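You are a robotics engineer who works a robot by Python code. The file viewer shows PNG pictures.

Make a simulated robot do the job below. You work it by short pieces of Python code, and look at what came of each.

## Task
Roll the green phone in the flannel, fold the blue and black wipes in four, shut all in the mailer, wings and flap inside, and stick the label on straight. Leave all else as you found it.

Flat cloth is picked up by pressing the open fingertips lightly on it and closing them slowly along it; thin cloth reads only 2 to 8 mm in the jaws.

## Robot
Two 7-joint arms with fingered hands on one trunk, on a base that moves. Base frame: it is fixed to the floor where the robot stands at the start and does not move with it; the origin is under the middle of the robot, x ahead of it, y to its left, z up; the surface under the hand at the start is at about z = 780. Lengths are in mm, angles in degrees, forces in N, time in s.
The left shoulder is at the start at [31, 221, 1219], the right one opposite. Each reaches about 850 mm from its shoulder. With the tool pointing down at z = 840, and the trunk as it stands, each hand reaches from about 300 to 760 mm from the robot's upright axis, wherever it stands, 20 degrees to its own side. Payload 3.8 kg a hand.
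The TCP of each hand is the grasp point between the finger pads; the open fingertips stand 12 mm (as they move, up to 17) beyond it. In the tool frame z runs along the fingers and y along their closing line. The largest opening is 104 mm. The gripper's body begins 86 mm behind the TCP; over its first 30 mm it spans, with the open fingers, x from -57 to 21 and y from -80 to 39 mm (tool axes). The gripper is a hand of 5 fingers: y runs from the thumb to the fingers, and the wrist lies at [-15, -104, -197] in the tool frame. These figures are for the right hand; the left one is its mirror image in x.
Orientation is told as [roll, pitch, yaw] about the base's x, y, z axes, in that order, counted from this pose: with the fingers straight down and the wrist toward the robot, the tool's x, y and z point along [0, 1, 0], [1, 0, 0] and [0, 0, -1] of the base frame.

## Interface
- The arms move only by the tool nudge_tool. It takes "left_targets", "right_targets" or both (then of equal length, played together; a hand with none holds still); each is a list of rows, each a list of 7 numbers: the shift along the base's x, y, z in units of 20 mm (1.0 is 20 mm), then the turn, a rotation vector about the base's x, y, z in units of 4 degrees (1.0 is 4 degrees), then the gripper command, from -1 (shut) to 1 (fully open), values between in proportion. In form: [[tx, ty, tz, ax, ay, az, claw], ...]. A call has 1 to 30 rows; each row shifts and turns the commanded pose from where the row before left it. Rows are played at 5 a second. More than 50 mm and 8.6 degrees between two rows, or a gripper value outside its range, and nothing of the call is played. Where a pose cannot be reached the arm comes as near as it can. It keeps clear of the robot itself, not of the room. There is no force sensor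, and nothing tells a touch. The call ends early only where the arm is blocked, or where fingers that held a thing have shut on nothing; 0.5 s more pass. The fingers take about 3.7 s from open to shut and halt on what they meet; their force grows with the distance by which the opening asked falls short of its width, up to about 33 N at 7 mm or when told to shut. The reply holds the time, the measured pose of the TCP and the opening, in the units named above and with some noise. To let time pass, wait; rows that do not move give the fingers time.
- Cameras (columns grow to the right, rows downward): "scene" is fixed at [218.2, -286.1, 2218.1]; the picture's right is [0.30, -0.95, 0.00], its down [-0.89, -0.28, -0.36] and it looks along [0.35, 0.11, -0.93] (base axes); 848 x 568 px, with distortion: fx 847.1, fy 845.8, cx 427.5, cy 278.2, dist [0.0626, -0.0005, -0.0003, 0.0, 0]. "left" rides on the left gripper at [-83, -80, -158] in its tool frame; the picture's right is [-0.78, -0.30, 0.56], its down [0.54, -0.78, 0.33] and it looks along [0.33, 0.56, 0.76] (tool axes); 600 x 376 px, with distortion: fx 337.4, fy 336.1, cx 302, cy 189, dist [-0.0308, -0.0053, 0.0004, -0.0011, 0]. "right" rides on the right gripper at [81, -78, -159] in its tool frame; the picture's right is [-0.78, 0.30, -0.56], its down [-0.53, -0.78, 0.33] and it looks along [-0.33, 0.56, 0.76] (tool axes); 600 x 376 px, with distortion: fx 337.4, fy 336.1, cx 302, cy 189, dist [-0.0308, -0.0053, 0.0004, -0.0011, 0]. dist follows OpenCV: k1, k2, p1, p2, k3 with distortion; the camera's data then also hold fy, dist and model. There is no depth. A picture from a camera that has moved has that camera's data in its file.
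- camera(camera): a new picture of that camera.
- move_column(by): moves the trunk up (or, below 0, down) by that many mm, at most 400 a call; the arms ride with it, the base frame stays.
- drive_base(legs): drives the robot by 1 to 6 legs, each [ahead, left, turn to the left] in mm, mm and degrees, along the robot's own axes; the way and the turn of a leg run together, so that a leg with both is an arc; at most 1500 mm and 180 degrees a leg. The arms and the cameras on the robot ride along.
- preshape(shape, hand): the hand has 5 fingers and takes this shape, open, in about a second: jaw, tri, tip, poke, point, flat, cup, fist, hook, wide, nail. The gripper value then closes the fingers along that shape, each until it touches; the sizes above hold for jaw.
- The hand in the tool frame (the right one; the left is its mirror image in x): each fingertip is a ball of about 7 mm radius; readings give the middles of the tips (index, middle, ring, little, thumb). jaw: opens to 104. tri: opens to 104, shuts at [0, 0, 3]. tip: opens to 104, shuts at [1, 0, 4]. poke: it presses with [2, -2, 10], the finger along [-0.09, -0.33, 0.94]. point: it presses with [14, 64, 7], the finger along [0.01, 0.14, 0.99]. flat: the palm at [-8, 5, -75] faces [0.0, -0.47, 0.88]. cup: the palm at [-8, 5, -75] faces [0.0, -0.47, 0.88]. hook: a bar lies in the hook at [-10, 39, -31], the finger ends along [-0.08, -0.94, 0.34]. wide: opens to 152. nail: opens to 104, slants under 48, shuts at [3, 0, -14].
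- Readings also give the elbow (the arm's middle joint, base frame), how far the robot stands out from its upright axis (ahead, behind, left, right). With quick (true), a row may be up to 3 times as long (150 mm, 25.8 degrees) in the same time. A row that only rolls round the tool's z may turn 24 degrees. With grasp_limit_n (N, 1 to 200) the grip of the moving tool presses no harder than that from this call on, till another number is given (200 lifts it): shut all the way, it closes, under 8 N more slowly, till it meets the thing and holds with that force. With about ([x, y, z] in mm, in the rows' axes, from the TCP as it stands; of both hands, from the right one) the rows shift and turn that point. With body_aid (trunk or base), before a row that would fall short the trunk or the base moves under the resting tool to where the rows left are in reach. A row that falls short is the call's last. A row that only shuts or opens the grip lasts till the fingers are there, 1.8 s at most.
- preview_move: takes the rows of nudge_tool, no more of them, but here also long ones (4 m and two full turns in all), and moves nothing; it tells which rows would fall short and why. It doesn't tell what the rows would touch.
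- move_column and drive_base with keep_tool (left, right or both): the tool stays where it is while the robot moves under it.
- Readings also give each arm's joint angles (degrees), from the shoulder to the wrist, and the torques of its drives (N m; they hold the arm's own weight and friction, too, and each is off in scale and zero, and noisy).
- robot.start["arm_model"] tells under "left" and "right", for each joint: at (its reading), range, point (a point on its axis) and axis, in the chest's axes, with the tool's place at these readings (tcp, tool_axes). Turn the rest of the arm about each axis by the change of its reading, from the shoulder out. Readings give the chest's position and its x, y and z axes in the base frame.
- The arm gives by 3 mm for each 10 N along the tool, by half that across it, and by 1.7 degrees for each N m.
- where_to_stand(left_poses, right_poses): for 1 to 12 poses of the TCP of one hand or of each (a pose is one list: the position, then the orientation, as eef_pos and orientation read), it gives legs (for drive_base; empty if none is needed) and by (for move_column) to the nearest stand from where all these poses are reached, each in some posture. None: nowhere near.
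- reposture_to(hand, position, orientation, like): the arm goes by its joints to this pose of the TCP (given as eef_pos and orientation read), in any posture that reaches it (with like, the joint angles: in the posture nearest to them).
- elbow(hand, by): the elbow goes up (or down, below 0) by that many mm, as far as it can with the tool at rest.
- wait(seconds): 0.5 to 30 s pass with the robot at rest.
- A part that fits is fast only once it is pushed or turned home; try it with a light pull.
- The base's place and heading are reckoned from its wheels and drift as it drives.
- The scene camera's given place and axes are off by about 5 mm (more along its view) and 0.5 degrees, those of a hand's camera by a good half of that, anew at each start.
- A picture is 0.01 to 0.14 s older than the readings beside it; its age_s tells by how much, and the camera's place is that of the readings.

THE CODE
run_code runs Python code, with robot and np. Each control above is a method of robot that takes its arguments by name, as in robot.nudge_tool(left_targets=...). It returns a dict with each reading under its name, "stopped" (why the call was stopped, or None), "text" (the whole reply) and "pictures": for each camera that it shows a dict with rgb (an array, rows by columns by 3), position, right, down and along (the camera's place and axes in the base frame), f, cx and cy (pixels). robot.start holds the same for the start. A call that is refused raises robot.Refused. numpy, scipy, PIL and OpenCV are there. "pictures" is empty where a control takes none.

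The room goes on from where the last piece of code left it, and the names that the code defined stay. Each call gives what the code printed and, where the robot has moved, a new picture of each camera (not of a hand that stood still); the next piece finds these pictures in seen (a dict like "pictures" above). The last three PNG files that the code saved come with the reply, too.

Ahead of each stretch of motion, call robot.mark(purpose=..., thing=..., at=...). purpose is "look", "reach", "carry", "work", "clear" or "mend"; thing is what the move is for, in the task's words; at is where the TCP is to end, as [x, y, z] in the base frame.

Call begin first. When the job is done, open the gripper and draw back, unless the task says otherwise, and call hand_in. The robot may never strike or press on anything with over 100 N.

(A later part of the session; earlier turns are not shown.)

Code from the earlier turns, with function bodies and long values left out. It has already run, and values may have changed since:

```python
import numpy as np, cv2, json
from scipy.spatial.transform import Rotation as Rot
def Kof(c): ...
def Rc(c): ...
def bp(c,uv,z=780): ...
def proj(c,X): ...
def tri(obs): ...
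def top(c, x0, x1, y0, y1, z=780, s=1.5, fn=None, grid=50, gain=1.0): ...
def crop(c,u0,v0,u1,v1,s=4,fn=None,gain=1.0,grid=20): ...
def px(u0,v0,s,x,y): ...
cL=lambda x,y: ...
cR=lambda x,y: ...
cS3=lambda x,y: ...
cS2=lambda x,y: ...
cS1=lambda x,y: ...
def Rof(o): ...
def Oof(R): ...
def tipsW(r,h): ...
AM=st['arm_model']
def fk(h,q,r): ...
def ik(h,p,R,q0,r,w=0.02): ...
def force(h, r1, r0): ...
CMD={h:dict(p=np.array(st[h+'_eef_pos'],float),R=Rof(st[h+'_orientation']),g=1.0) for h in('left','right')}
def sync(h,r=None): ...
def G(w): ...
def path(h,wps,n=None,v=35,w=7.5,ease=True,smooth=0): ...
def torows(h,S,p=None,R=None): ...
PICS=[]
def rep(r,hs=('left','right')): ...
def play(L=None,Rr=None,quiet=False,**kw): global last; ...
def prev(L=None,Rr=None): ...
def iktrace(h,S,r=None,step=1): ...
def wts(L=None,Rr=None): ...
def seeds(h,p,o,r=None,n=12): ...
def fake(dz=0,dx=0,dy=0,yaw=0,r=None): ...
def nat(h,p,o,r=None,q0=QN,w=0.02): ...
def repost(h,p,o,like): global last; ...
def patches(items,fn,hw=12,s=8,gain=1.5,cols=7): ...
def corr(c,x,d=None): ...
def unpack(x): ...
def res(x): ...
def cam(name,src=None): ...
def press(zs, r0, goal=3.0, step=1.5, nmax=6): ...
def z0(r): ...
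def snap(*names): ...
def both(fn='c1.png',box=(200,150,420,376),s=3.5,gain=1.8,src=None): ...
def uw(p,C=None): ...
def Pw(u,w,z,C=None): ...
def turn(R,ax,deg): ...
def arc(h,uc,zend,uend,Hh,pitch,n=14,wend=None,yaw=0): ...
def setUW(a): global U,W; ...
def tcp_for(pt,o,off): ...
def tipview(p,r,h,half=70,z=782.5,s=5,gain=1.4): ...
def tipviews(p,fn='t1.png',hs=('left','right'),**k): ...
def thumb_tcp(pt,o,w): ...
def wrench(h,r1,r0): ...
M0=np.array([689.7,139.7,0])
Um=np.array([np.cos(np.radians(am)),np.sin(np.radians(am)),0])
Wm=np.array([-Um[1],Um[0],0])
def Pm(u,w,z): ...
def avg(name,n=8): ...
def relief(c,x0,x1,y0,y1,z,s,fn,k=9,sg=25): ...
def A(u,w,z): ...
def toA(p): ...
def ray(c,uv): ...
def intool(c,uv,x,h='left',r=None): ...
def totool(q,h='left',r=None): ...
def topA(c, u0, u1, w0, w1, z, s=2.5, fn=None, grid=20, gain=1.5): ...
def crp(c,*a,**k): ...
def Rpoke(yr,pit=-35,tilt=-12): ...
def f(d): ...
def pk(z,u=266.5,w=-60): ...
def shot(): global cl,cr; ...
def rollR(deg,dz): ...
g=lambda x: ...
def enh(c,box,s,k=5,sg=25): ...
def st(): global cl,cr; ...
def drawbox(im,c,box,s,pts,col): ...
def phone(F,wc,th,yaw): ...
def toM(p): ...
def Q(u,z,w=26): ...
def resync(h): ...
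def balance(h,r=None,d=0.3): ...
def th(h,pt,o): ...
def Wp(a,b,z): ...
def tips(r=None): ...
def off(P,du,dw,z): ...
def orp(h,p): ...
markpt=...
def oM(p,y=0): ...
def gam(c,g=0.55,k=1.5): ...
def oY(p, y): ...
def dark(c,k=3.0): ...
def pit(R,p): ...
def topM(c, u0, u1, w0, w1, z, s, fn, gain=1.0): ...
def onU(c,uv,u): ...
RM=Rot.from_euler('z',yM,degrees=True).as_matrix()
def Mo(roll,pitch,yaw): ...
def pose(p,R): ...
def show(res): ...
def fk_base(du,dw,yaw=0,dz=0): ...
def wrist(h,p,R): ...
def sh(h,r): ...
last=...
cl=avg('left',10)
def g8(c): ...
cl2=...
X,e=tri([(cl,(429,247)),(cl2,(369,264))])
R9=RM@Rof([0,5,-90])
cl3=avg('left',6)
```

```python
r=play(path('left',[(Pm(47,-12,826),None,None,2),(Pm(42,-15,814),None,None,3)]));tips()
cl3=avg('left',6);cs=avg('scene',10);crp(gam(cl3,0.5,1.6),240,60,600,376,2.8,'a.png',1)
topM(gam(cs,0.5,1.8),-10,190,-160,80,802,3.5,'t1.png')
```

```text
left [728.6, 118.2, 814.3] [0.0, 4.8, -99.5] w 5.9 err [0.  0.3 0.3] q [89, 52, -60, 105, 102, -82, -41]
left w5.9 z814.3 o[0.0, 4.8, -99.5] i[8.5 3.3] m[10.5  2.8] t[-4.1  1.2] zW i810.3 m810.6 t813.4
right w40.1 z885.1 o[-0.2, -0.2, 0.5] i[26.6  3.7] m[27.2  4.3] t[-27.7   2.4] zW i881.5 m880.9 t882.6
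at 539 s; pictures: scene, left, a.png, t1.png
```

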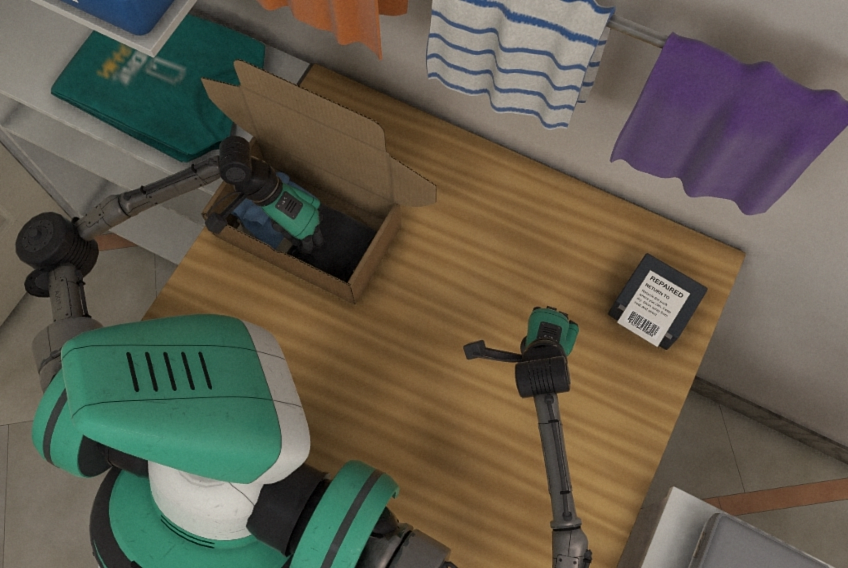

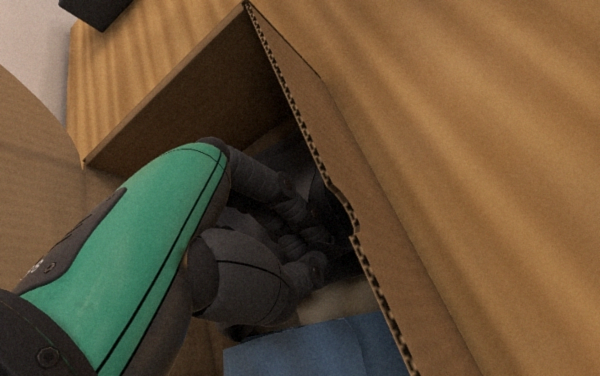

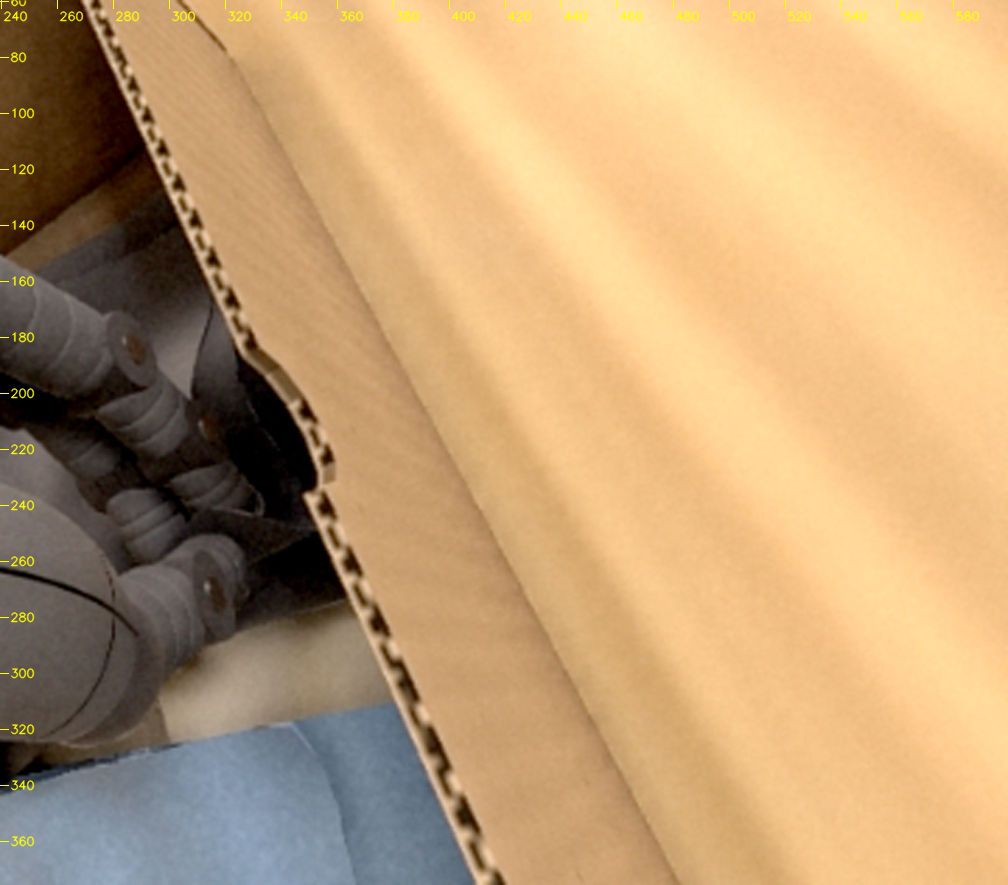

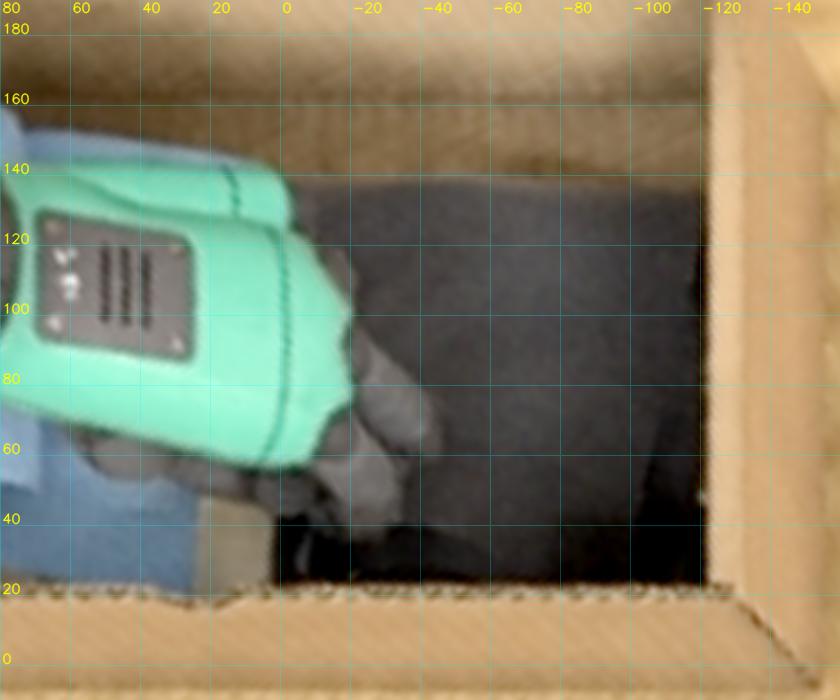

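```python
robot.mark(purpose='clear',thing='black wipe',at=Pm(88,50,885).tolist())
r=play(path('left',[(Pm(42,-15,815),None,G(24),4),(Pm(44,-15,840),None,G(28),2),(Pm(88,50,885),Mo(0,0,-90),G(36),4)],smooth=0))
cl3=avg('left',10);cs=avg('scene',10);crp(gam(cl3,0.5,1.6),240,40,600,376,2.8,'a.png',1)
topM(gam(cl3,0.5,1.6),-10,190,-160,160,802,3.3,'t1.png')
topM(gam(cs,0.5,1.8),-10,190,-160,160,802,3.3,'t2.png')
```

```text
left [785.1, 174.1, 885.2] [0.1, 0.0, -99.6] w 34.8 err [ 0.3 -0.2  0.2] q [95, 52, -54, 88, 110, -92, -52]
at 543 s; pictures: scene, left, a.png, t1.png, t2.png
```

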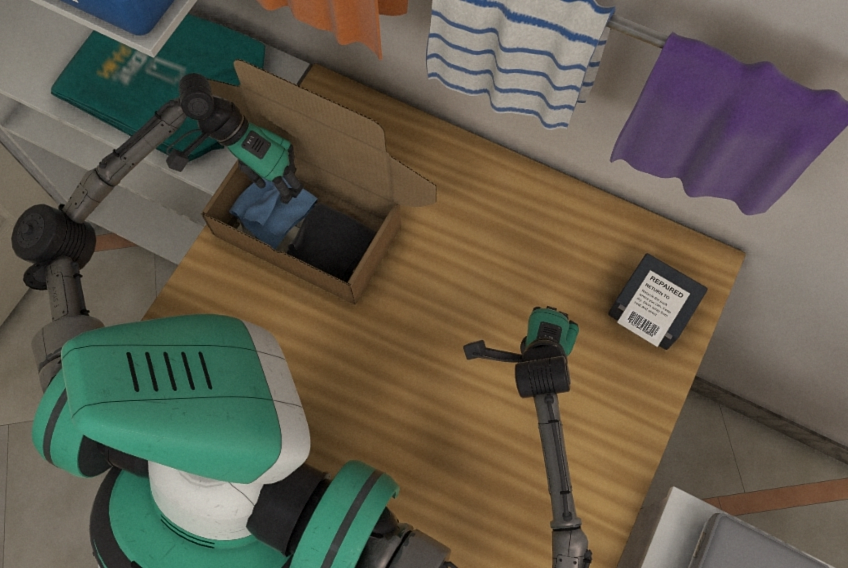

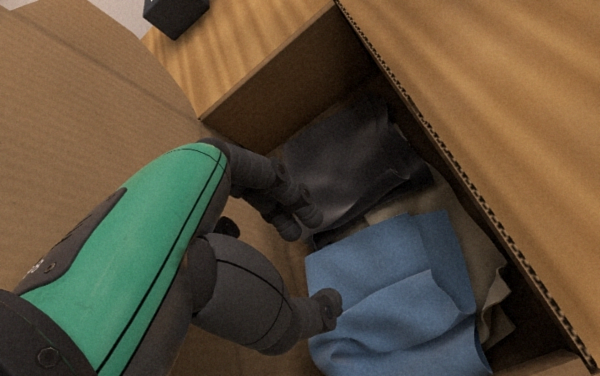

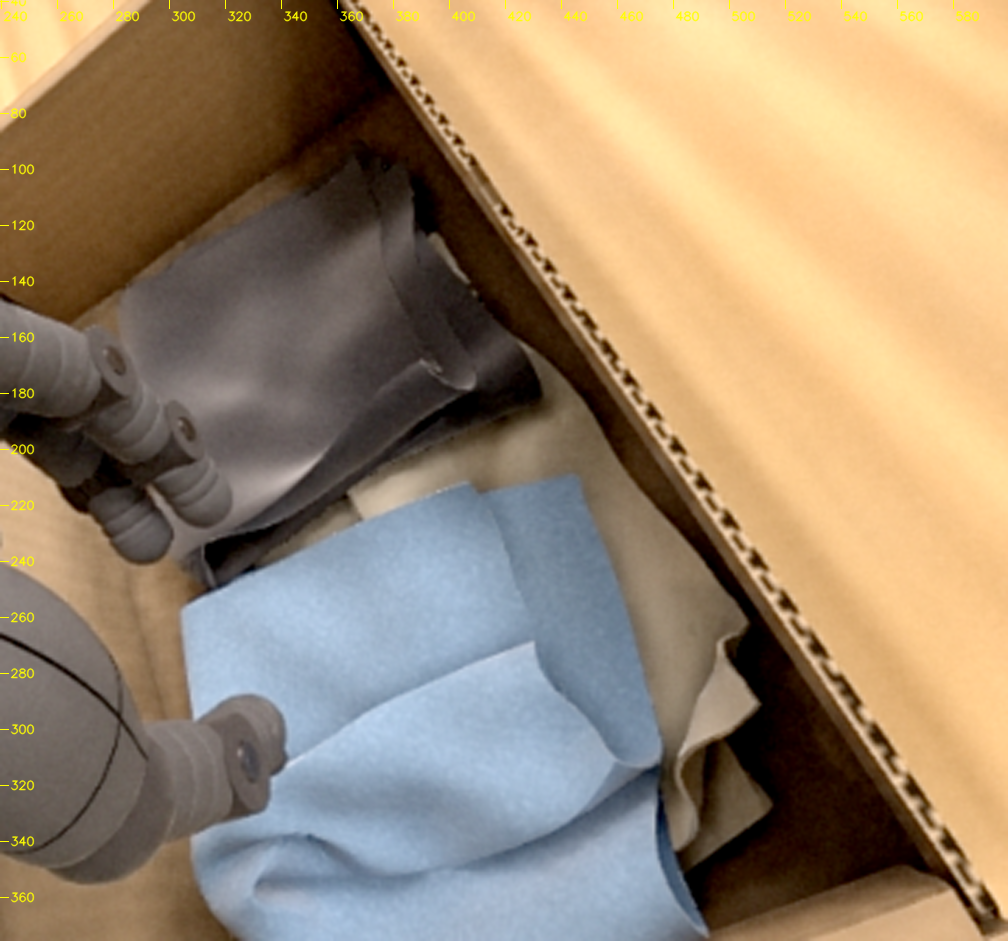

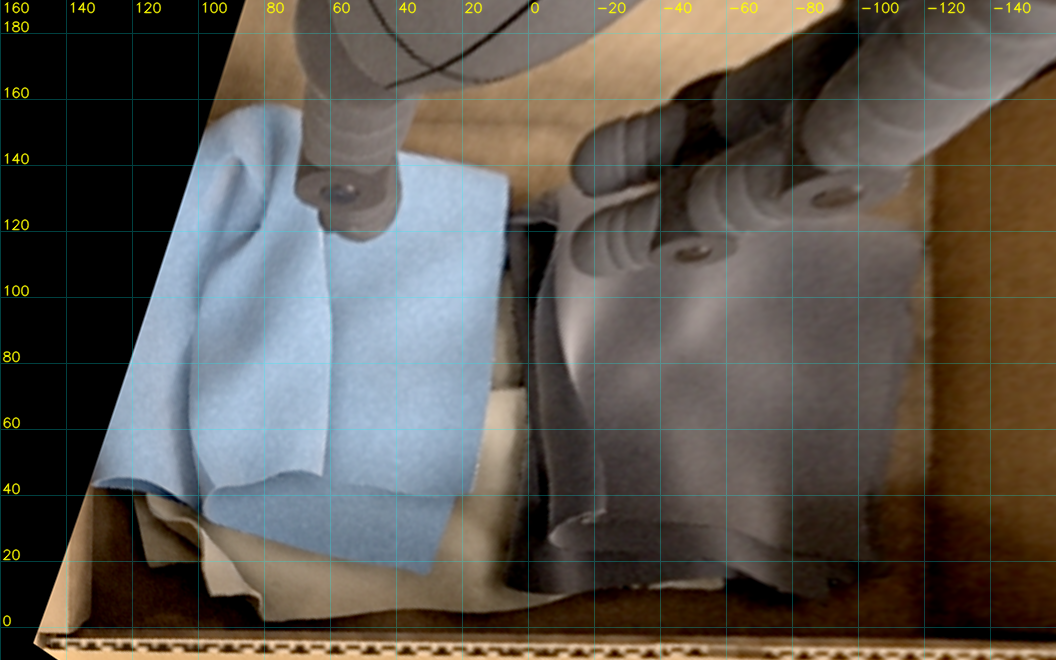

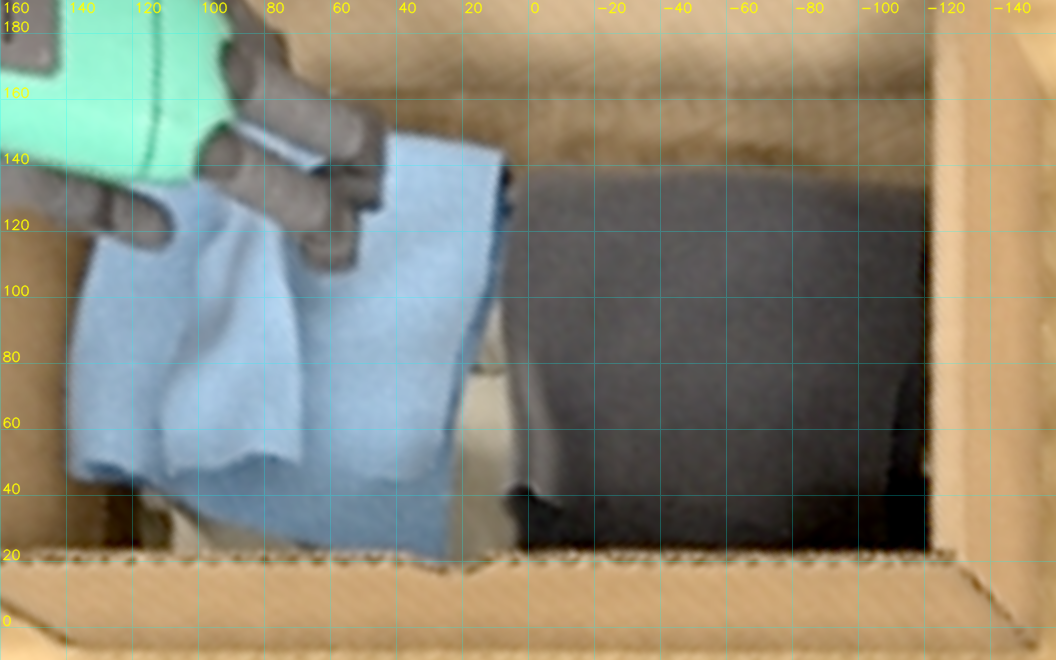

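```python
cs=robot.camera(camera='scene')['pictures']['scene']
cl=robot.camera(camera='left')['pictures']['left']
cr=robot.camera(camera='right')['pictures']['right']
from PIL import Image
Image.fromarray(cs['rgb']).save('s.png')
Image.fromarray(cl['rgb']).save('l.png')
Image.fromarray(cr['rgb']).save('r.png')
print(last['text'])
```

```text
t: 542.7
left_eef_pos: [785.1, 174.1, 885.2]
left_orientation: [0.1, 0.0, -99.6]
left_gripper_width: 34.8
left_shape: tri
left_fingertips: [[-8.6, 24.9, 4.7], [9.2, 25.6, 3.9], [25.2, -7.2, -54.3], [35.9, -8.5, -62.4], [0.2, -25.8, 3.5]]
left_joint angles: [95.1, 51.5, -54.2, 88.3, 110.3, -91.9, -51.8]
left_joint torques: [18.49, 1.13, 9.47, 1.5, 0.73, 0.69, -0.01]
left_elbow: [568.1, 449.9, 956.9]
right_eef_pos: [647.8, -333.6, 885.2]
right_orientation: [-0.2, -0.2, 0.5]
right_gripper_width: 40.1
right_shape: jaw
right_fingertips: [[5.8, 26.6, 3.7], [-11.1, 27.2, 4.3], [-27.9, 27.7, 1.0], [-43.2, 29.6, -11.5], [-0.2, -27.7, 2.4]]
right_joint angles: [51.1, 96.2, -16.7, 124.9, 87.0, -65.0, 26.2]
right_joint torques: [6.94, 8.63, 6.15, -0.95, -0.3, 0.73, -0.04]
right_elbow: [236.1, -456.0, 1024.9]
left joints allow a turn about the tool's z of: [110.0, -230.0]
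trunk travel left (down, up): [-91.0, 365.0]
robot x, y, heading: [197.0, 66.4, -9.3]
stands out: [630.0, 370.0, 510.0, 580.0]
chest position: [267.4, 58.0, 1004.4]
chest axes: [[0.9294, -0.1468, -0.3386], [0.1561, 0.9877, 0.0001], [0.3345, -0.053, 0.9409]]
at 543 s; pictures: s.png, l.png, r.png
```

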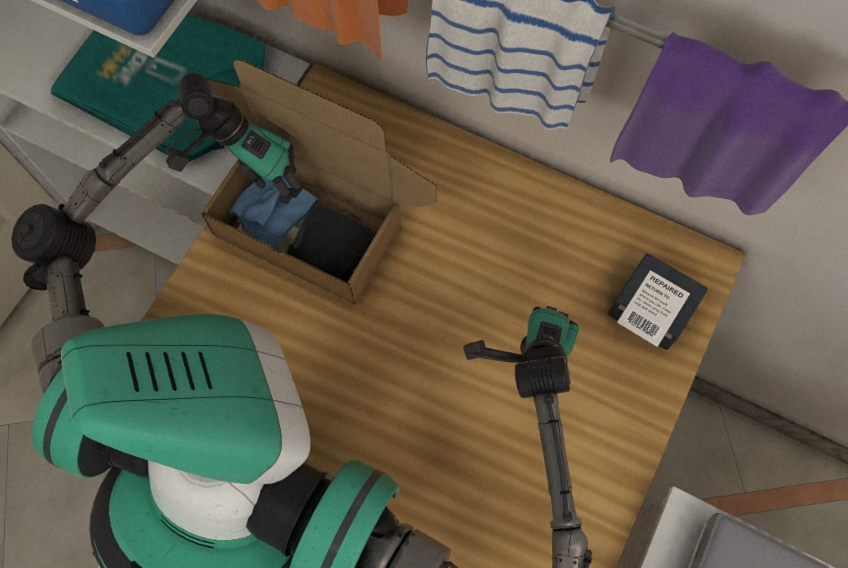

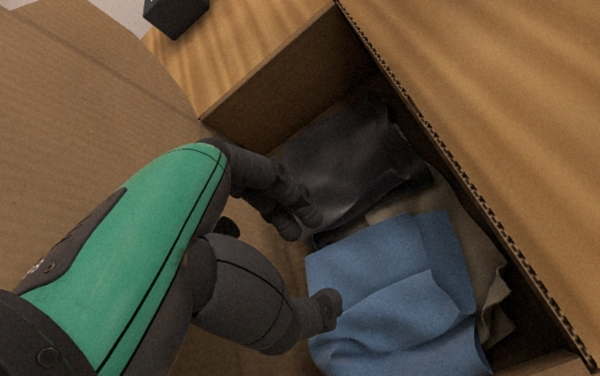

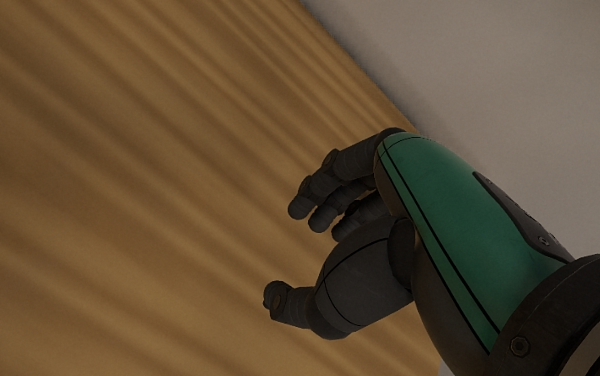

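```python
cS=avg('scene',8); cL=avg('left',8)
crp(cS,180,40,460,320,3,'s.png',gain=1.3)
topM(cL,-20,200,-160,160,825,3,'l.png',gain=1.6)
print(M0,Um,Wm)
```

```text
[689.7 139.7   0. ] [ 0.98587937 -0.16745706  0.        ] [0.16745706 0.98587937 0.        ]
at 543 s; pictures: s.png, l.png
```

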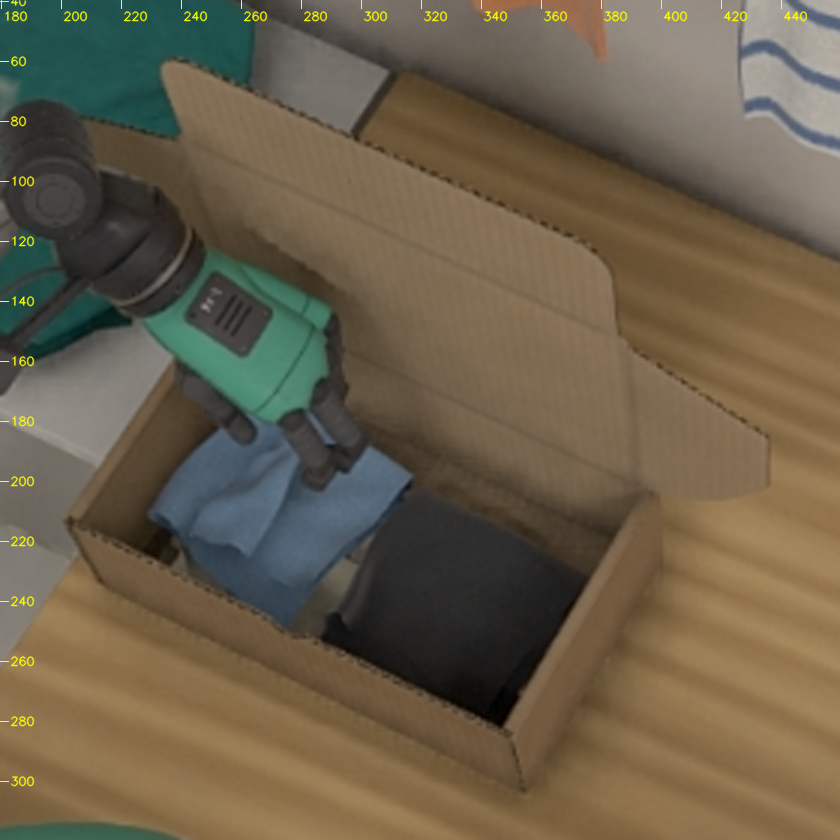

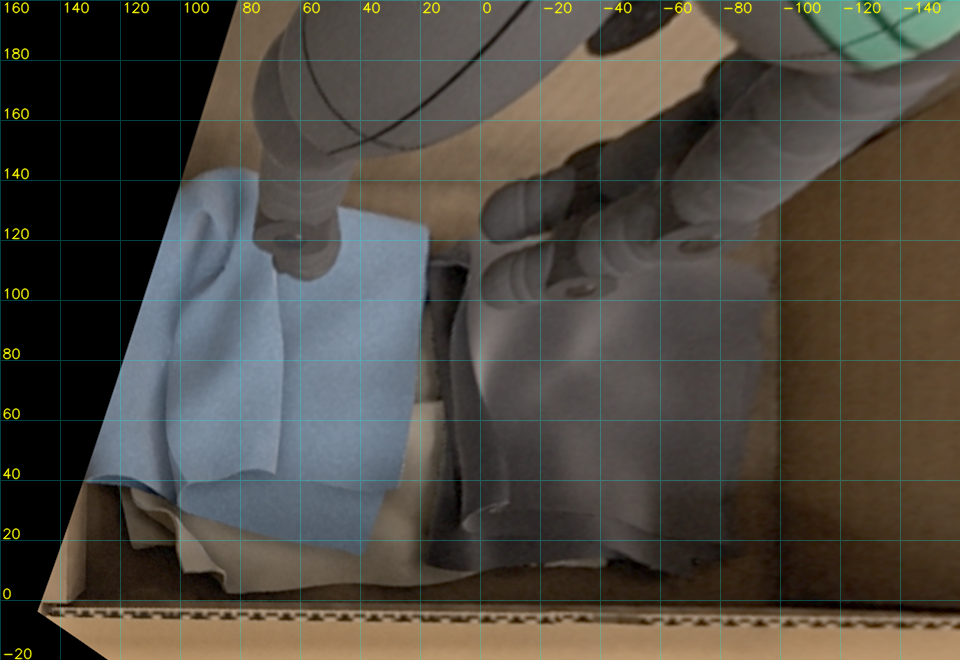

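```python
print(len(PICS))
crp(cS,0,0,320,260,3,'s.png',gain=1.3)
d=ray(cS,(155,55))[0];o=np.array(cS['position'])
cand={z:o+d*(z-o[2])/d[2] for z in range(900,1601,100)}
for z,p in cand.items(): print(z,p.round(0),toM(p))
allp=[('start',robot.start)]+[(i,r) for i,r in enumerate(PICS)]
for i,r in allp:
    for k,c in r['pictures'].items():
        if k=='scene': continue
        vis=[]
        for z,p in cand.items():
            v=p-np.array(c['position']);a=v@np.array(c['along'])
            if a>50:
                x=v@np.array(c['right'])/a*337+302;y=v@np.array(c['down'])/a*337+189
                if 0<x<600 and 0<y<376: vis.append(z)
        if vis and max(vis)>=1000: print(i,k,np.round(c['position']),vis)
for h in('left','right'): print(h,fk(h,last[h+'_joint angles'],last)[2].round(0))
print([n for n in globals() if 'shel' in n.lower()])
```

```text
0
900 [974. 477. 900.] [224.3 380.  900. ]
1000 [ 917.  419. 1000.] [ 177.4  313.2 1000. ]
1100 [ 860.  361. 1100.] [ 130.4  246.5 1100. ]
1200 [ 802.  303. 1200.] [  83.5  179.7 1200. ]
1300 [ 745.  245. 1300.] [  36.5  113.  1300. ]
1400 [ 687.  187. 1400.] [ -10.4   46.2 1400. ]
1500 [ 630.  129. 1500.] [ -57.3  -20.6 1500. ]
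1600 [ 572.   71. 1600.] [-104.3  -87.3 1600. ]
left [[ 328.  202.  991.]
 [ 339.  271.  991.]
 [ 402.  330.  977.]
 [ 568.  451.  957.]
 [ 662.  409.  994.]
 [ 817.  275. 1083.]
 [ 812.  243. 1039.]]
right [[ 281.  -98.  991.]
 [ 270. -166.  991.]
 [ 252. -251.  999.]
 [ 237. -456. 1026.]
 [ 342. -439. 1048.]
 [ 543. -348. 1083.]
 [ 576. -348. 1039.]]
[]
at 543 s; pictures: s.png
```

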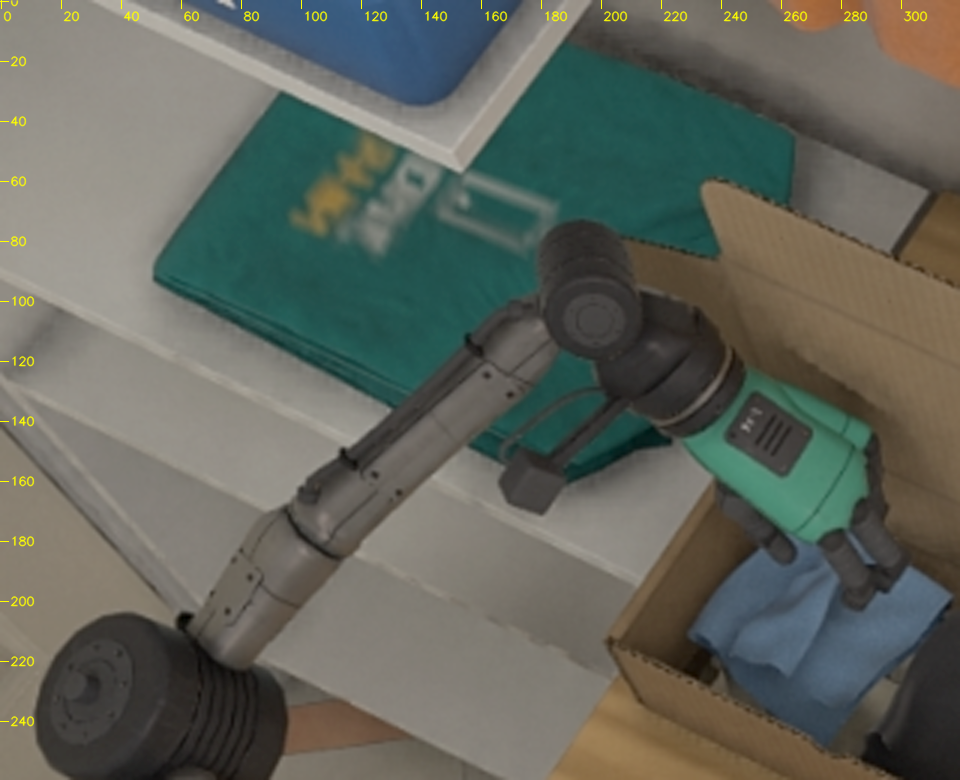

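```python
found=[];ids=set()
def walk(n,x,dep=0):
    if dep>4: return
    if isinstance(x,dict):
        if 'rgb' in x and 'position' in x:
            if id(x['rgb']) not in ids and np.shape(x['rgb'])[1]==600: ids.add(id(x['rgb']));found.append((n,x))
        else:
            for k,v in list(x.items())[:60]:
                if isinstance(v,(dict,list,tuple)): walk(n+'[%r]'%k,v,dep+1)
    elif isinstance(x,(list,tuple)) and len(x)<300:
        for k,v in enumerate(x):
            if isinstance(v,(dict,list,tuple)): walk(n+'[%d]'%k,v,dep+1)
for n,x in list(globals().items()):
    if not n.startswith('__') and n not in('found',): walk(n,x)
walk('start',robot.start)
print(len(found))
for n,c in found:
    vis=[]
    for z,p in cand.items():
        v=p-np.array(c['position']);a=v@np.array(c['along'])
        if a>50:
            x=v@np.array(c['right'])/a*337+302;y=v@np.array(c['down'])/a*337+189
            if -20<x<620 and -20<y<396: vis.append(z)
    if vis: print(n,np.round(c['position']),vis)
for uv in[(745,250),(310,62)]: 
    p=bp(cS,uv,781);print(uv,np.round(p),toA(p))
for z,p in cand.items(): print(z,toA(p))
```

```text
Traceback (most recent call last):
  File "code231", line 14, in <module>
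    if not n.startswith('__') and n not in('found',): walk(n,x)
                                                      ~~~~^^^^^
  File "code231", line 9, in walk
    if isinstance(v,(dict,list,tuple)): walk(n+'[%r]'%k,v,dep+1)
                                               ~~~~~~^~
TypeError: not all arguments converted during string formatting
at 543 s; pictures: none, as the robot has not moved
```

```python
found=[];ids=set()
def walk(n,x,dep=0):
    if dep>4: return
    if isinstance(x,dict):
        if 'rgb' in x and 'position' in x:
            if id(x['rgb']) not in ids and np.shape(x['rgb'])[1]==600: ids.add(id(x['rgb']));found.append((n,x))
        else:
            for k,v in list(x.items())[:60]:
                if isinstance(v,(dict,list,tuple)): walk(n+'['+repr(k)+']',v,dep+1)
    elif isinstance(x,(list,tuple)) and len(x)<300:
        for k,v in enumerate(x):
            if isinstance(v,(dict,list,tuple)): walk(n+'[%d]'%k,v,dep+1)
for n,x in list(globals().items()):
    if not n.startswith('__') and n not in('found',): walk(n,x)
walk('start',robot.start)
print(len(found))
for n,c in found:
    vis=[]
    for z,p in cand.items():
        v=p-np.array(c['position']);a=v@np.array(c['along'])
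        if a>50:
            x=v@np.array(c['right'])/a*337+302;y=v@np.array(c['down'])/a*337+189
            if -20<x<620 and -20<y<396: vis.append(z)
    if vis: print(n,np.round(c['position']),vis)
for uv in[(745,250),(310,62)]: 
    p=bp(cS,uv,781);print(uv,np.round(p),toA(p))
for z,p in cand.items(): print(z,toA(p))
```

```text
32
L0 [ 408. -168. 1144.] [900, 1000]
it[1][1] [ 354.  -79. 1041.] [900]
P6['right'] [ 420. -163.  963.] [900]
cm [ 685.   83. 1076.] [900]
cl_old [ 653.  103. 1107.] [900, 1000]
(745, 250) [ 976. -651.  781.] [1071.9 -477.7  781. ]
(310, 62) [1122.  247.  781.] [1064.7  432.6  781. ]
900 [880.2 634.1 900. ]
1000 [ 833.3  567.3 1000. ]
1100 [ 786.5  500.5 1100. ]
1200 [ 739.6  433.7 1200. ]
1300 [ 692.7  366.9 1300. ]
1400 [ 645.8  300.1 1400. ]
1500 [ 599.   233.3 1500. ]
1600 [ 552.1  166.5 1600. ]
at 543 s; pictures: none, as the robot has not moved
```

```python
D=dict(found)
for n,fn in(('L0','a.png'),('cl_old','b.png'),('cm','c.png')):
    c=D[n];pts=[o+d*(z-o[2])/d[2] for z in range(850,1101,50)]
    markpt(c,pts,(0,0,600,376),1.6,fn,1.2)
```

```text
at 543 s; pictures: a.png, b.png, c.png
```

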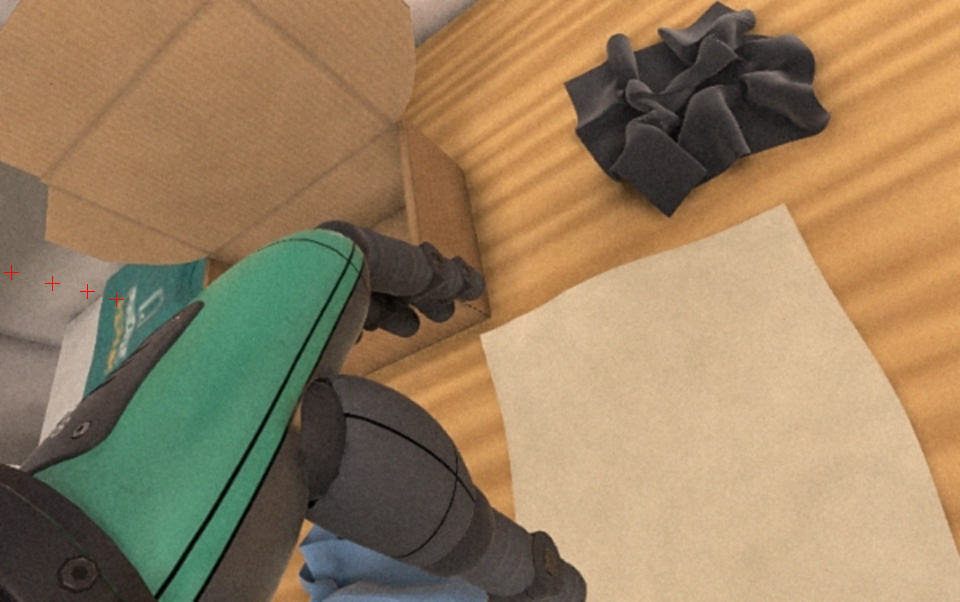

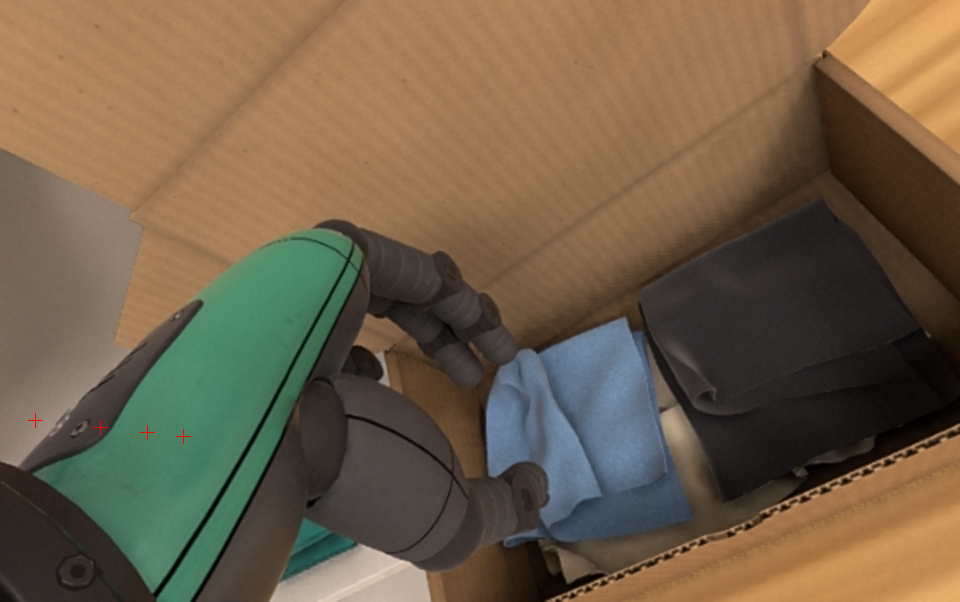

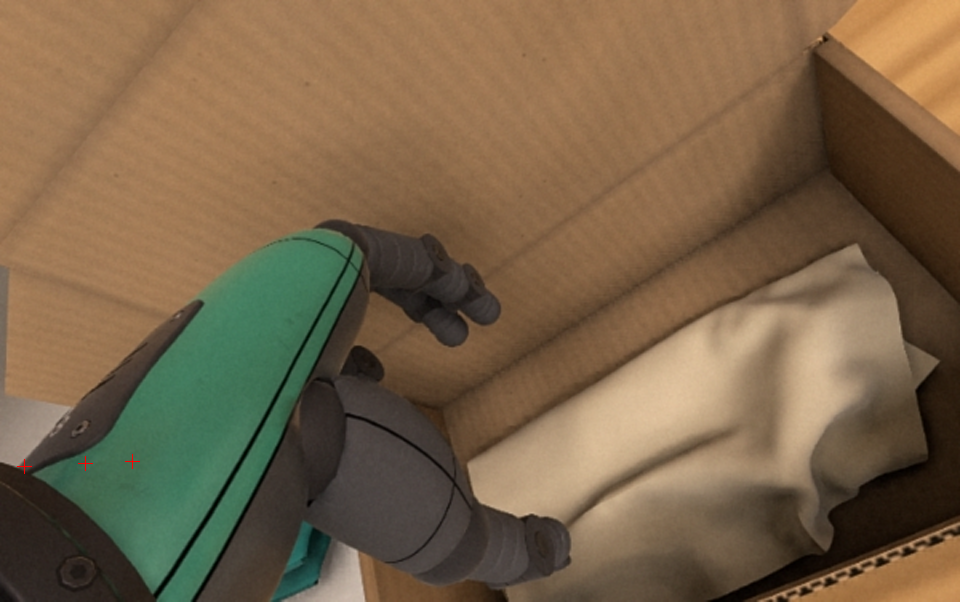

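```python
def sideR(h,a,p):
    s=1 if h=='left' else -1;a=np.radians(a);p=np.radians(p)
    z=np.array([np.sin(a)*np.cos(p),-s*np.cos(a)*np.cos(p),-np.sin(p)]);y=np.array([np.cos(a),s*np.sin(a),0]);x=np.cross(y,z)
    return RM@np.c_[x,y,z]
def seg(a,b,r0,r1,n=6):
    a=np.array(a,float);b=np.array(b,float);return [np.r_[a+(b-a)*t,r0+(r1-r0)*t] for t in np.linspace(0,1,n)]
def handS(h,w,shape='jaw'):
    y=w/2+7;S=[];nm=[]
    def add(n,L): S.extend(L);nm.extend([n]*len(L))
    xs=[(6,4),(-11,4),(-28,0),(-43,-14)] if shape=='jaw' else [(8.6,4),(-9,4)]
    for i,(x,z) in enumerate(xs):
        pip=[x,30+0.45*y,-42];add('f%d'%i,seg([x,y,z],pip,7,9)+seg(pip,[x,25,-86],9,11))
    if shape!='jaw':
        for x,z in((-25,-54),(-36,-62)): add('curl',seg([x,-7,z],[x,25,-55],7,9)+seg([x,25,-55],[x,25,-86],9,11))
    m=[0,-22-0.45*y,-35];add('thumb',seg([0,-y,3],m,7,11)+seg([0,-32-0.25*y,-58],[0,-52,-92],19,22))
    for x in(2,-18,-38): add('palm',seg([x,18,-102],[x*.6-5,-70,-165],19,28))
    add('wrist',seg([-15,-70,-165],[-15,-104,-197],40,48,3));add('cam',[np.array([81,-78,-165,24.])])
    S=np.array(S)
    if h=='left': S[:,0]*=-1
    return S,nm
def grid(f,n,m): return np.array([f(a,b) for a in np.linspace(0,1,n) for b in np.linspace(0,1,m)])
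HU,HZ=173.5,873.
def boxpts(th=90,ph=0,pl=0,pr=0):
    t=np.radians(th);e=np.array([-np.cos(t),0,np.sin(t)]);n=np.array([-np.sin(t),0,-np.cos(t)]);H=np.array([HU,0,HZ]);ew=np.array([0,1.,0])
    P={}
    P['lid']=grid(lambda a,b:H+167*a*e+(270*b-135)*ew,34,55)
    f=np.cos(np.radians(ph))*e+np.sin(np.radians(ph))*n
    P['flap']=grid(lambda a,b:H+167*e+79*a*f+(135-7*a)*(2*b-1)*ew,17,55)
    for k,s,ps in(('wl',1,pl),('wr',-1,pr)):
        d=s*np.cos(np.radians(ps))*ew+np.sin(np.radians(ps))*n
        def wp(a,b):
            tt=86*a;lo=np.interp(tt,[0,14,51,72,86],[2,2,20,45,71]);hi=160-31*a
            return H+s*135*ew+tt*d+(lo+(hi-lo)*b)*e
        P[k]=grid(wp,18,30)
    P['walls']=np.r_[grid(lambda a,b:[0,296*a-148,781+94*b],60,19),grid(lambda a,b:[172,296*a-148,781+92*b],60,19)]
    for w in(138,148,-138,-148): P['walls']=np.r_[P['walls'],grid(lambda a,b:[172*a,w,781+94*b],35,19)]
    return P
from scipy.spatial import cKDTree
def clear(h,p,R,w,shape,P):
    S,nm=handS(h,w,shape);X=(np.array(p)+S[:,:3]@R.T-M0)@RM
    out={}
    for k,Q in P.items():
        dd=cKDTree(Q).query(X)[0]-S[:,3];i=dd.argmin();out[k]=(round(float(dd[i])),nm[i])
    dd=[]
    for z in(1100,1150,1200,1250):
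        c=toA(o+d*(z-o[2])/d[2])
        for x,r_ in zip(X,S[:,3]):
            a=toA(Pm(*x));v=[max(0,c[0]-a[0]),max(0,c[1]-a[1]),max(0,z-20-a[2])];dd.append(np.linalg.norm(v)-r_)
    out['shelf']=round(float(min(dd)))
    return out
SHo,SHd=o.copy(),d.copy()
P0=boxpts()
def wingP(h,ps,t=68,z=980):
    s=1 if h=='left' else -1
    return Pm(HU-t*np.sin(np.radians(ps)),s*(135+t*np.cos(np.radians(ps))),z)
Rl=sideR('left',15,15);Rr_=sideR('right',15,15)
preL=wingP('left',0)-50*Rl[:,2];preR=wingP('right',0)-50*Rr_[:,2]
R0=CMD['left']['R'];rv=Rot.from_matrix(Rl@R0.T).as_rotvec();print(np.degrees(np.linalg.norm(rv)))
mid=lambda s:Rot.from_rotvec(rv*s).as_matrix()@R0
SL=path('left',[(Pm(78,55,915),mid(.08),None,2),(Pm(55,140,955),mid(.5),None,7),(Pm(95,255,988),mid(.9),G(45),6),(preL,Rl,G(45),3)],smooth=2)
SR=path('right',[(preR,Rr_,G(45),len(SL))])
for p,R,g in SL: print(toM(p),clear('left',p,R,(g+1)*52,'tri',P0))
print(clear('right',preR,Rr_,45,'jaw',P0))
iktrace('left',SL,step=3);iktrace('right',SR,step=3);print(AM['left']['range'],AM['right']['range'])
prev(SL,SR);
```

```text
122.2418119651448
[ 83.1  53.1 899.4] {'lid': (29, 'palm'), 'flap': (32, 'palm'), 'wl': (38, 'palm'), 'wr': (159, 'f1'), 'walls': (56, 'thumb'), 'shelf': 13}
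[ 78.6  58.6 911.5] {'lid': (29, 'palm'), 'flap': (33, 'palm'), 'wl': (40, 'palm'), 'wr': (167, 'f1'), 'walls': (56, 'thumb'), 'shelf': -1}
[ 74.8  67.7 920.1] {'lid': (28, 'palm'), 'flap': (32, 'palm'), 'wl': (38, 'palm'), 'wr': (179, 'f1'), 'walls': (54, 'thumb'), 'shelf': -7}
[ 71.4  79.3 926.4] {'lid': (27, 'palm'), 'flap': (32, 'palm'), 'wl': (34, 'palm'), 'wr': (194, 'f1'), 'walls': (50, 'thumb'), 'shelf': 0}
[ 68.1  91.4 932.1] {'lid': (28, 'palm'), 'flap': (32, 'palm'), 'wl': (30, 'palm'), 'wr': (211, 'f1'), 'walls': (48, 'thumb'), 'shelf': 10}
[ 64.9 103.6 937.9] {'lid': (32, 'palm'), 'flap': (35, 'palm'), 'wl': (30, 'palm'), 'wr': (227, 'f0'), 'walls': (48, 'thumb'), 'shelf': 21}
[ 61.6 115.7 943.6] {'lid': (44, 'palm'), 'flap': (47, 'palm'), 'wl': (34, 'palm'), 'wr': (242, 'f0'), 'walls': (52, 'thumb'), 'shelf': 32}
[ 58.9 128.3 949.3] {'lid': (58, 'curl'), 'flap': (65, 'palm'), 'wl': (38, 'palm'), 'wr': (255, 'f0'), 'walls': (57, 'thumb'), 'shelf': 41}
[ 58.7 142.6 954.9] {'lid': (64, 'f1'), 'flap': (76, 'f1'), 'wl': (42, 'palm'), 'wr': (269, 'f0'), 'walls': (63, 'thumb'), 'shelf': 46}
[ 62.3 159.6 960.5] {'lid': (68, 'f1'), 'flap': (79, 'f0'), 'wl': (47, 'palm'), 'wr': (284, 'f0'), 'walls': (71, 'thumb'), 'shelf': 44}
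[ 68.3 178.3 966. ] {'lid': (77, 'f1'), 'flap': (84, 'f0'), 'wl': (51, 'f1'), 'wr': (302, 'f0'), 'walls': (82, 'thumb'), 'shelf': 38}
[ 75.  197.5 971.5] {'lid': (83, 'f0'), 'flap': (95, 'f0'), 'wl': (45, 'f1'), 'wr': (320, 'f0'), 'walls': (96, 'thumb'), 'shelf': 38}
[ 81.7 216.7 977. ] {'lid': (90, 'f0'), 'flap': (103, 'f0'), 'wl': (48, 'f1'), 'wr': (340, 'f0'), 'walls': (110, 'thumb'), 'shelf': 38}
[ 89.3 234.5 982.3] {'lid': (101, 'f0'), 'flap': (111, 'f0'), 'wl': (49, 'f1'), 'wr': (359, 'f0'), 'walls': (124, 'thumb'), 'shelf': 40}
[100.8 247.1 986.6] {'lid': (110, 'f0'), 'flap': (118, 'f0'), 'wl': (42, 'f0'), 'wr': (374, 'f0'), 'walls': (135, 'thumb'), 'shelf': 41}
[118.  251.9 989.4] {'lid': (111, 'f0'), 'flap': (118, 'f0'), 'wl': (32, 'f0'), 'wr': (379, 'f0'), 'walls': (140, 'thumb'), 'shelf': 37}
[139.  251.4 991.3] {'lid': (109, 'f0'), 'flap': (116, 'f0'), 'wl': (24, 'f0'), 'wr': (376, 'thumb'), 'walls': (141, 'thumb'), 'shelf': 36}
[161.  249.7 992.9] {'lid': (105, 'thumb'), 'flap': (115, 'thumb'), 'wl': (28, 'f0'), 'wr': (369, 'thumb'), 'walls': (141, 'thumb'), 'shelf': 35}
{'lid': (105, 'thumb'), 'flap': (115, 'thumb'), 'wl': (369, 'thumb'), 'wr': (29, 'f0'), 'walls': (141, 'f2'), 'shelf': 446}
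0 [781. 178. 899.] [ -2.  -3. -96.] [ 95.  53. -53.  88. 113. -92. -48.] 0.0 0.0 elbow [564. 456. 959.]
3 [773. 206. 926.] [-12. -12. -81.] [ 92.  61. -49.  89. 122. -87. -38.] 0.0 0.0 elbow [536. 486. 959.]
6 [770. 243. 944.] [-27. -18. -61.] [ 85.  72. -46.  90. 134. -78. -28.] 0.0 0.0 elbow [491. 520. 963.]
9 [778. 287. 960.] [-43. -19. -39.] [ 79.  82. -46.  90. 147. -69. -21.] 0.0 0.0 elbow [445. 544. 978.]
12 [806. 340. 977.] [-60. -13. -17.] [ 76.  89. -48.  87. 157. -60. -11.] 0.0 0.0 elbow [417. 554. 993.]
15 [848. 368. 989.] [-71.  -4.  -1.] [ 75.  90. -49.  85. 158. -51.   4.] 0.0 0.0 elbow [415. 554. 993.]
17 [890. 359. 993.] [-75.   0.   5.] [ 79.  83. -49.  81. 148. -46.  17.] 0.0 0.0 elbow [443. 545. 978.]
0 [ 657. -322.  891.] [ 4. -1. -1.] [ 52.  92. -15. 124.  87. -67.  28.] 0.0 0.0 elbow [ 247. -458. 1009.]
3 [ 683. -289.  909.] [16. -3. -5.] [ 56.  81. -15. 121.  86. -69.  36.] 0.0 0.0 elbow [ 278. -458.  966.]
6 [ 710. -256.  927.] [29. -4. -9.] [ 58.  74. -16. 119.  85. -67.  45.] 0.0 0.0 elbow [ 302. -453.  940.]
9 [ 736. -222.  945.] [ 42.  -4. -14.] [ 59.  68. -17. 118.  83. -62.  55.] 0.0 0.0 elbow [ 324. -445.  918.]
12 [ 763. -189.  963.] [ 54.  -3. -18.] [ 59.  61. -19. 118.  78. -56.  66.] 0.0 0.0 elbow [ 345. -433.  895.]
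15 [ 789. -156.  981.] [ 67.  -2. -22.] [ 59.  54. -20. 117.  69. -51.  79.] 0.0 0.0 elbow [ 369. -414.  869.]
17 [ 807. -133.  993.] [ 75.   0. -25.] [ 59.  47. -21. 117.  61. -47.  88.] 0.0 0.0 elbow [ 387. -395.  849.]
[[-66.0, 170.0], [-23.0, 147.0], [-147.0, 147.0], [2.0, 144.0], [-164.0, 164.0], [-115.0, 115.0], [-172.0, 172.0]] [[-66.0, 170.0], [-23.0, 147.0], [-147.0, 147.0], [2.0, 144.0], [-164.0, 164.0], [-115.0, 115.0], [-172.0, 172.0]]
every row is in reach
left fingertips at the last pose, as now bent (base frame): [[916.0, 355.0, 1000.0], [915.0, 359.0, 982.0], [878.0, 417.0, 982.0], [876.0, 427.0, 973.0], [865.0, 353.0, 991.0]]
right fingertips at the last pose, as now bent (base frame): [[834.0, -140.0, 998.0], [832.0, -144.0, 981.0], [830.0, -151.0, 966.0], [824.0, -166.0, 954.0], [783.0, -119.0, 992.0]]
at 543 s; pictures: scene
```

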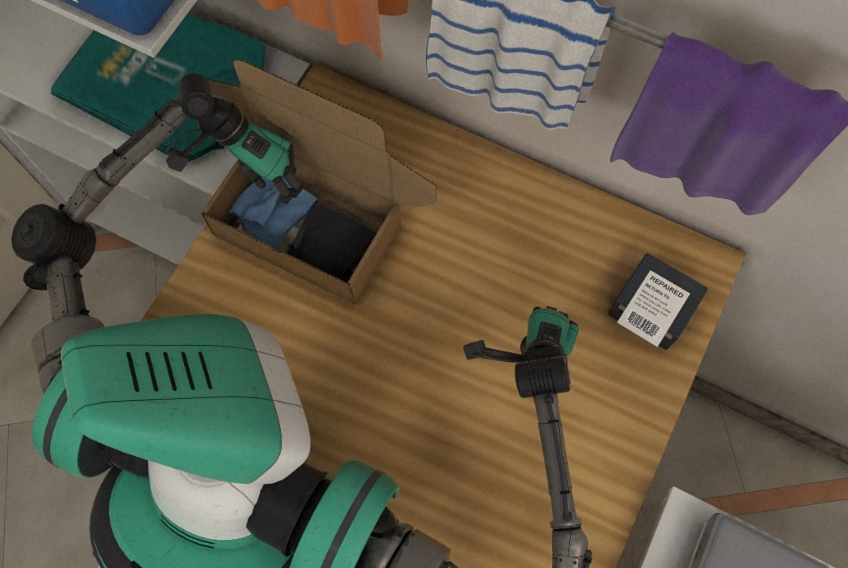

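```python
SL=path('left',[(Pm(62,55,910),mid(.08),None,2),(Pm(48,140,952),mid(.5),None,7),(Pm(95,255,986),mid(.9),G(45),6),(preL,Rl,G(45),3)],smooth=2)
SR=path('right',[(preR,Rr_,G(45),len(SL))])
print(min(clear('left',p,R,(g+1)*52,'tri',P0)['shelf'] for p,R,g in SL))
robot.mark(purpose='reach',thing='mailer wings',at=[float(a) for a in preL])
r=play(SL[:11],SR[:11])
print(r['left_elbow'],r['right_elbow'],r['left_joint angles'],r['right_joint angles'])
```

```text
4
left [782.2, 304.7, 962.6] [-49.4, -17.3, -31.6] w 37.6 err [-0.1 -0.2 -0.7] q [73, 86, -42, 90, 151, -65, -18]
right [744.3, -211.8, 951.3] [46.1, -4.1, -14.9] w 42.8 err [-0.6 -0.6  0.3] q [58, 65, -16, 118, 81, -62, 58]
[430.2, 550.1, 983.9] [332.9, -439.9, 905.2] [73.0, 85.8, -42.5, 90.2, 151.2, -65.4, -18.4] [58.2, 64.6, -15.9, 117.7, 81.0, -61.5, 58.2]
at 545 s; pictures: scene, right, left
```

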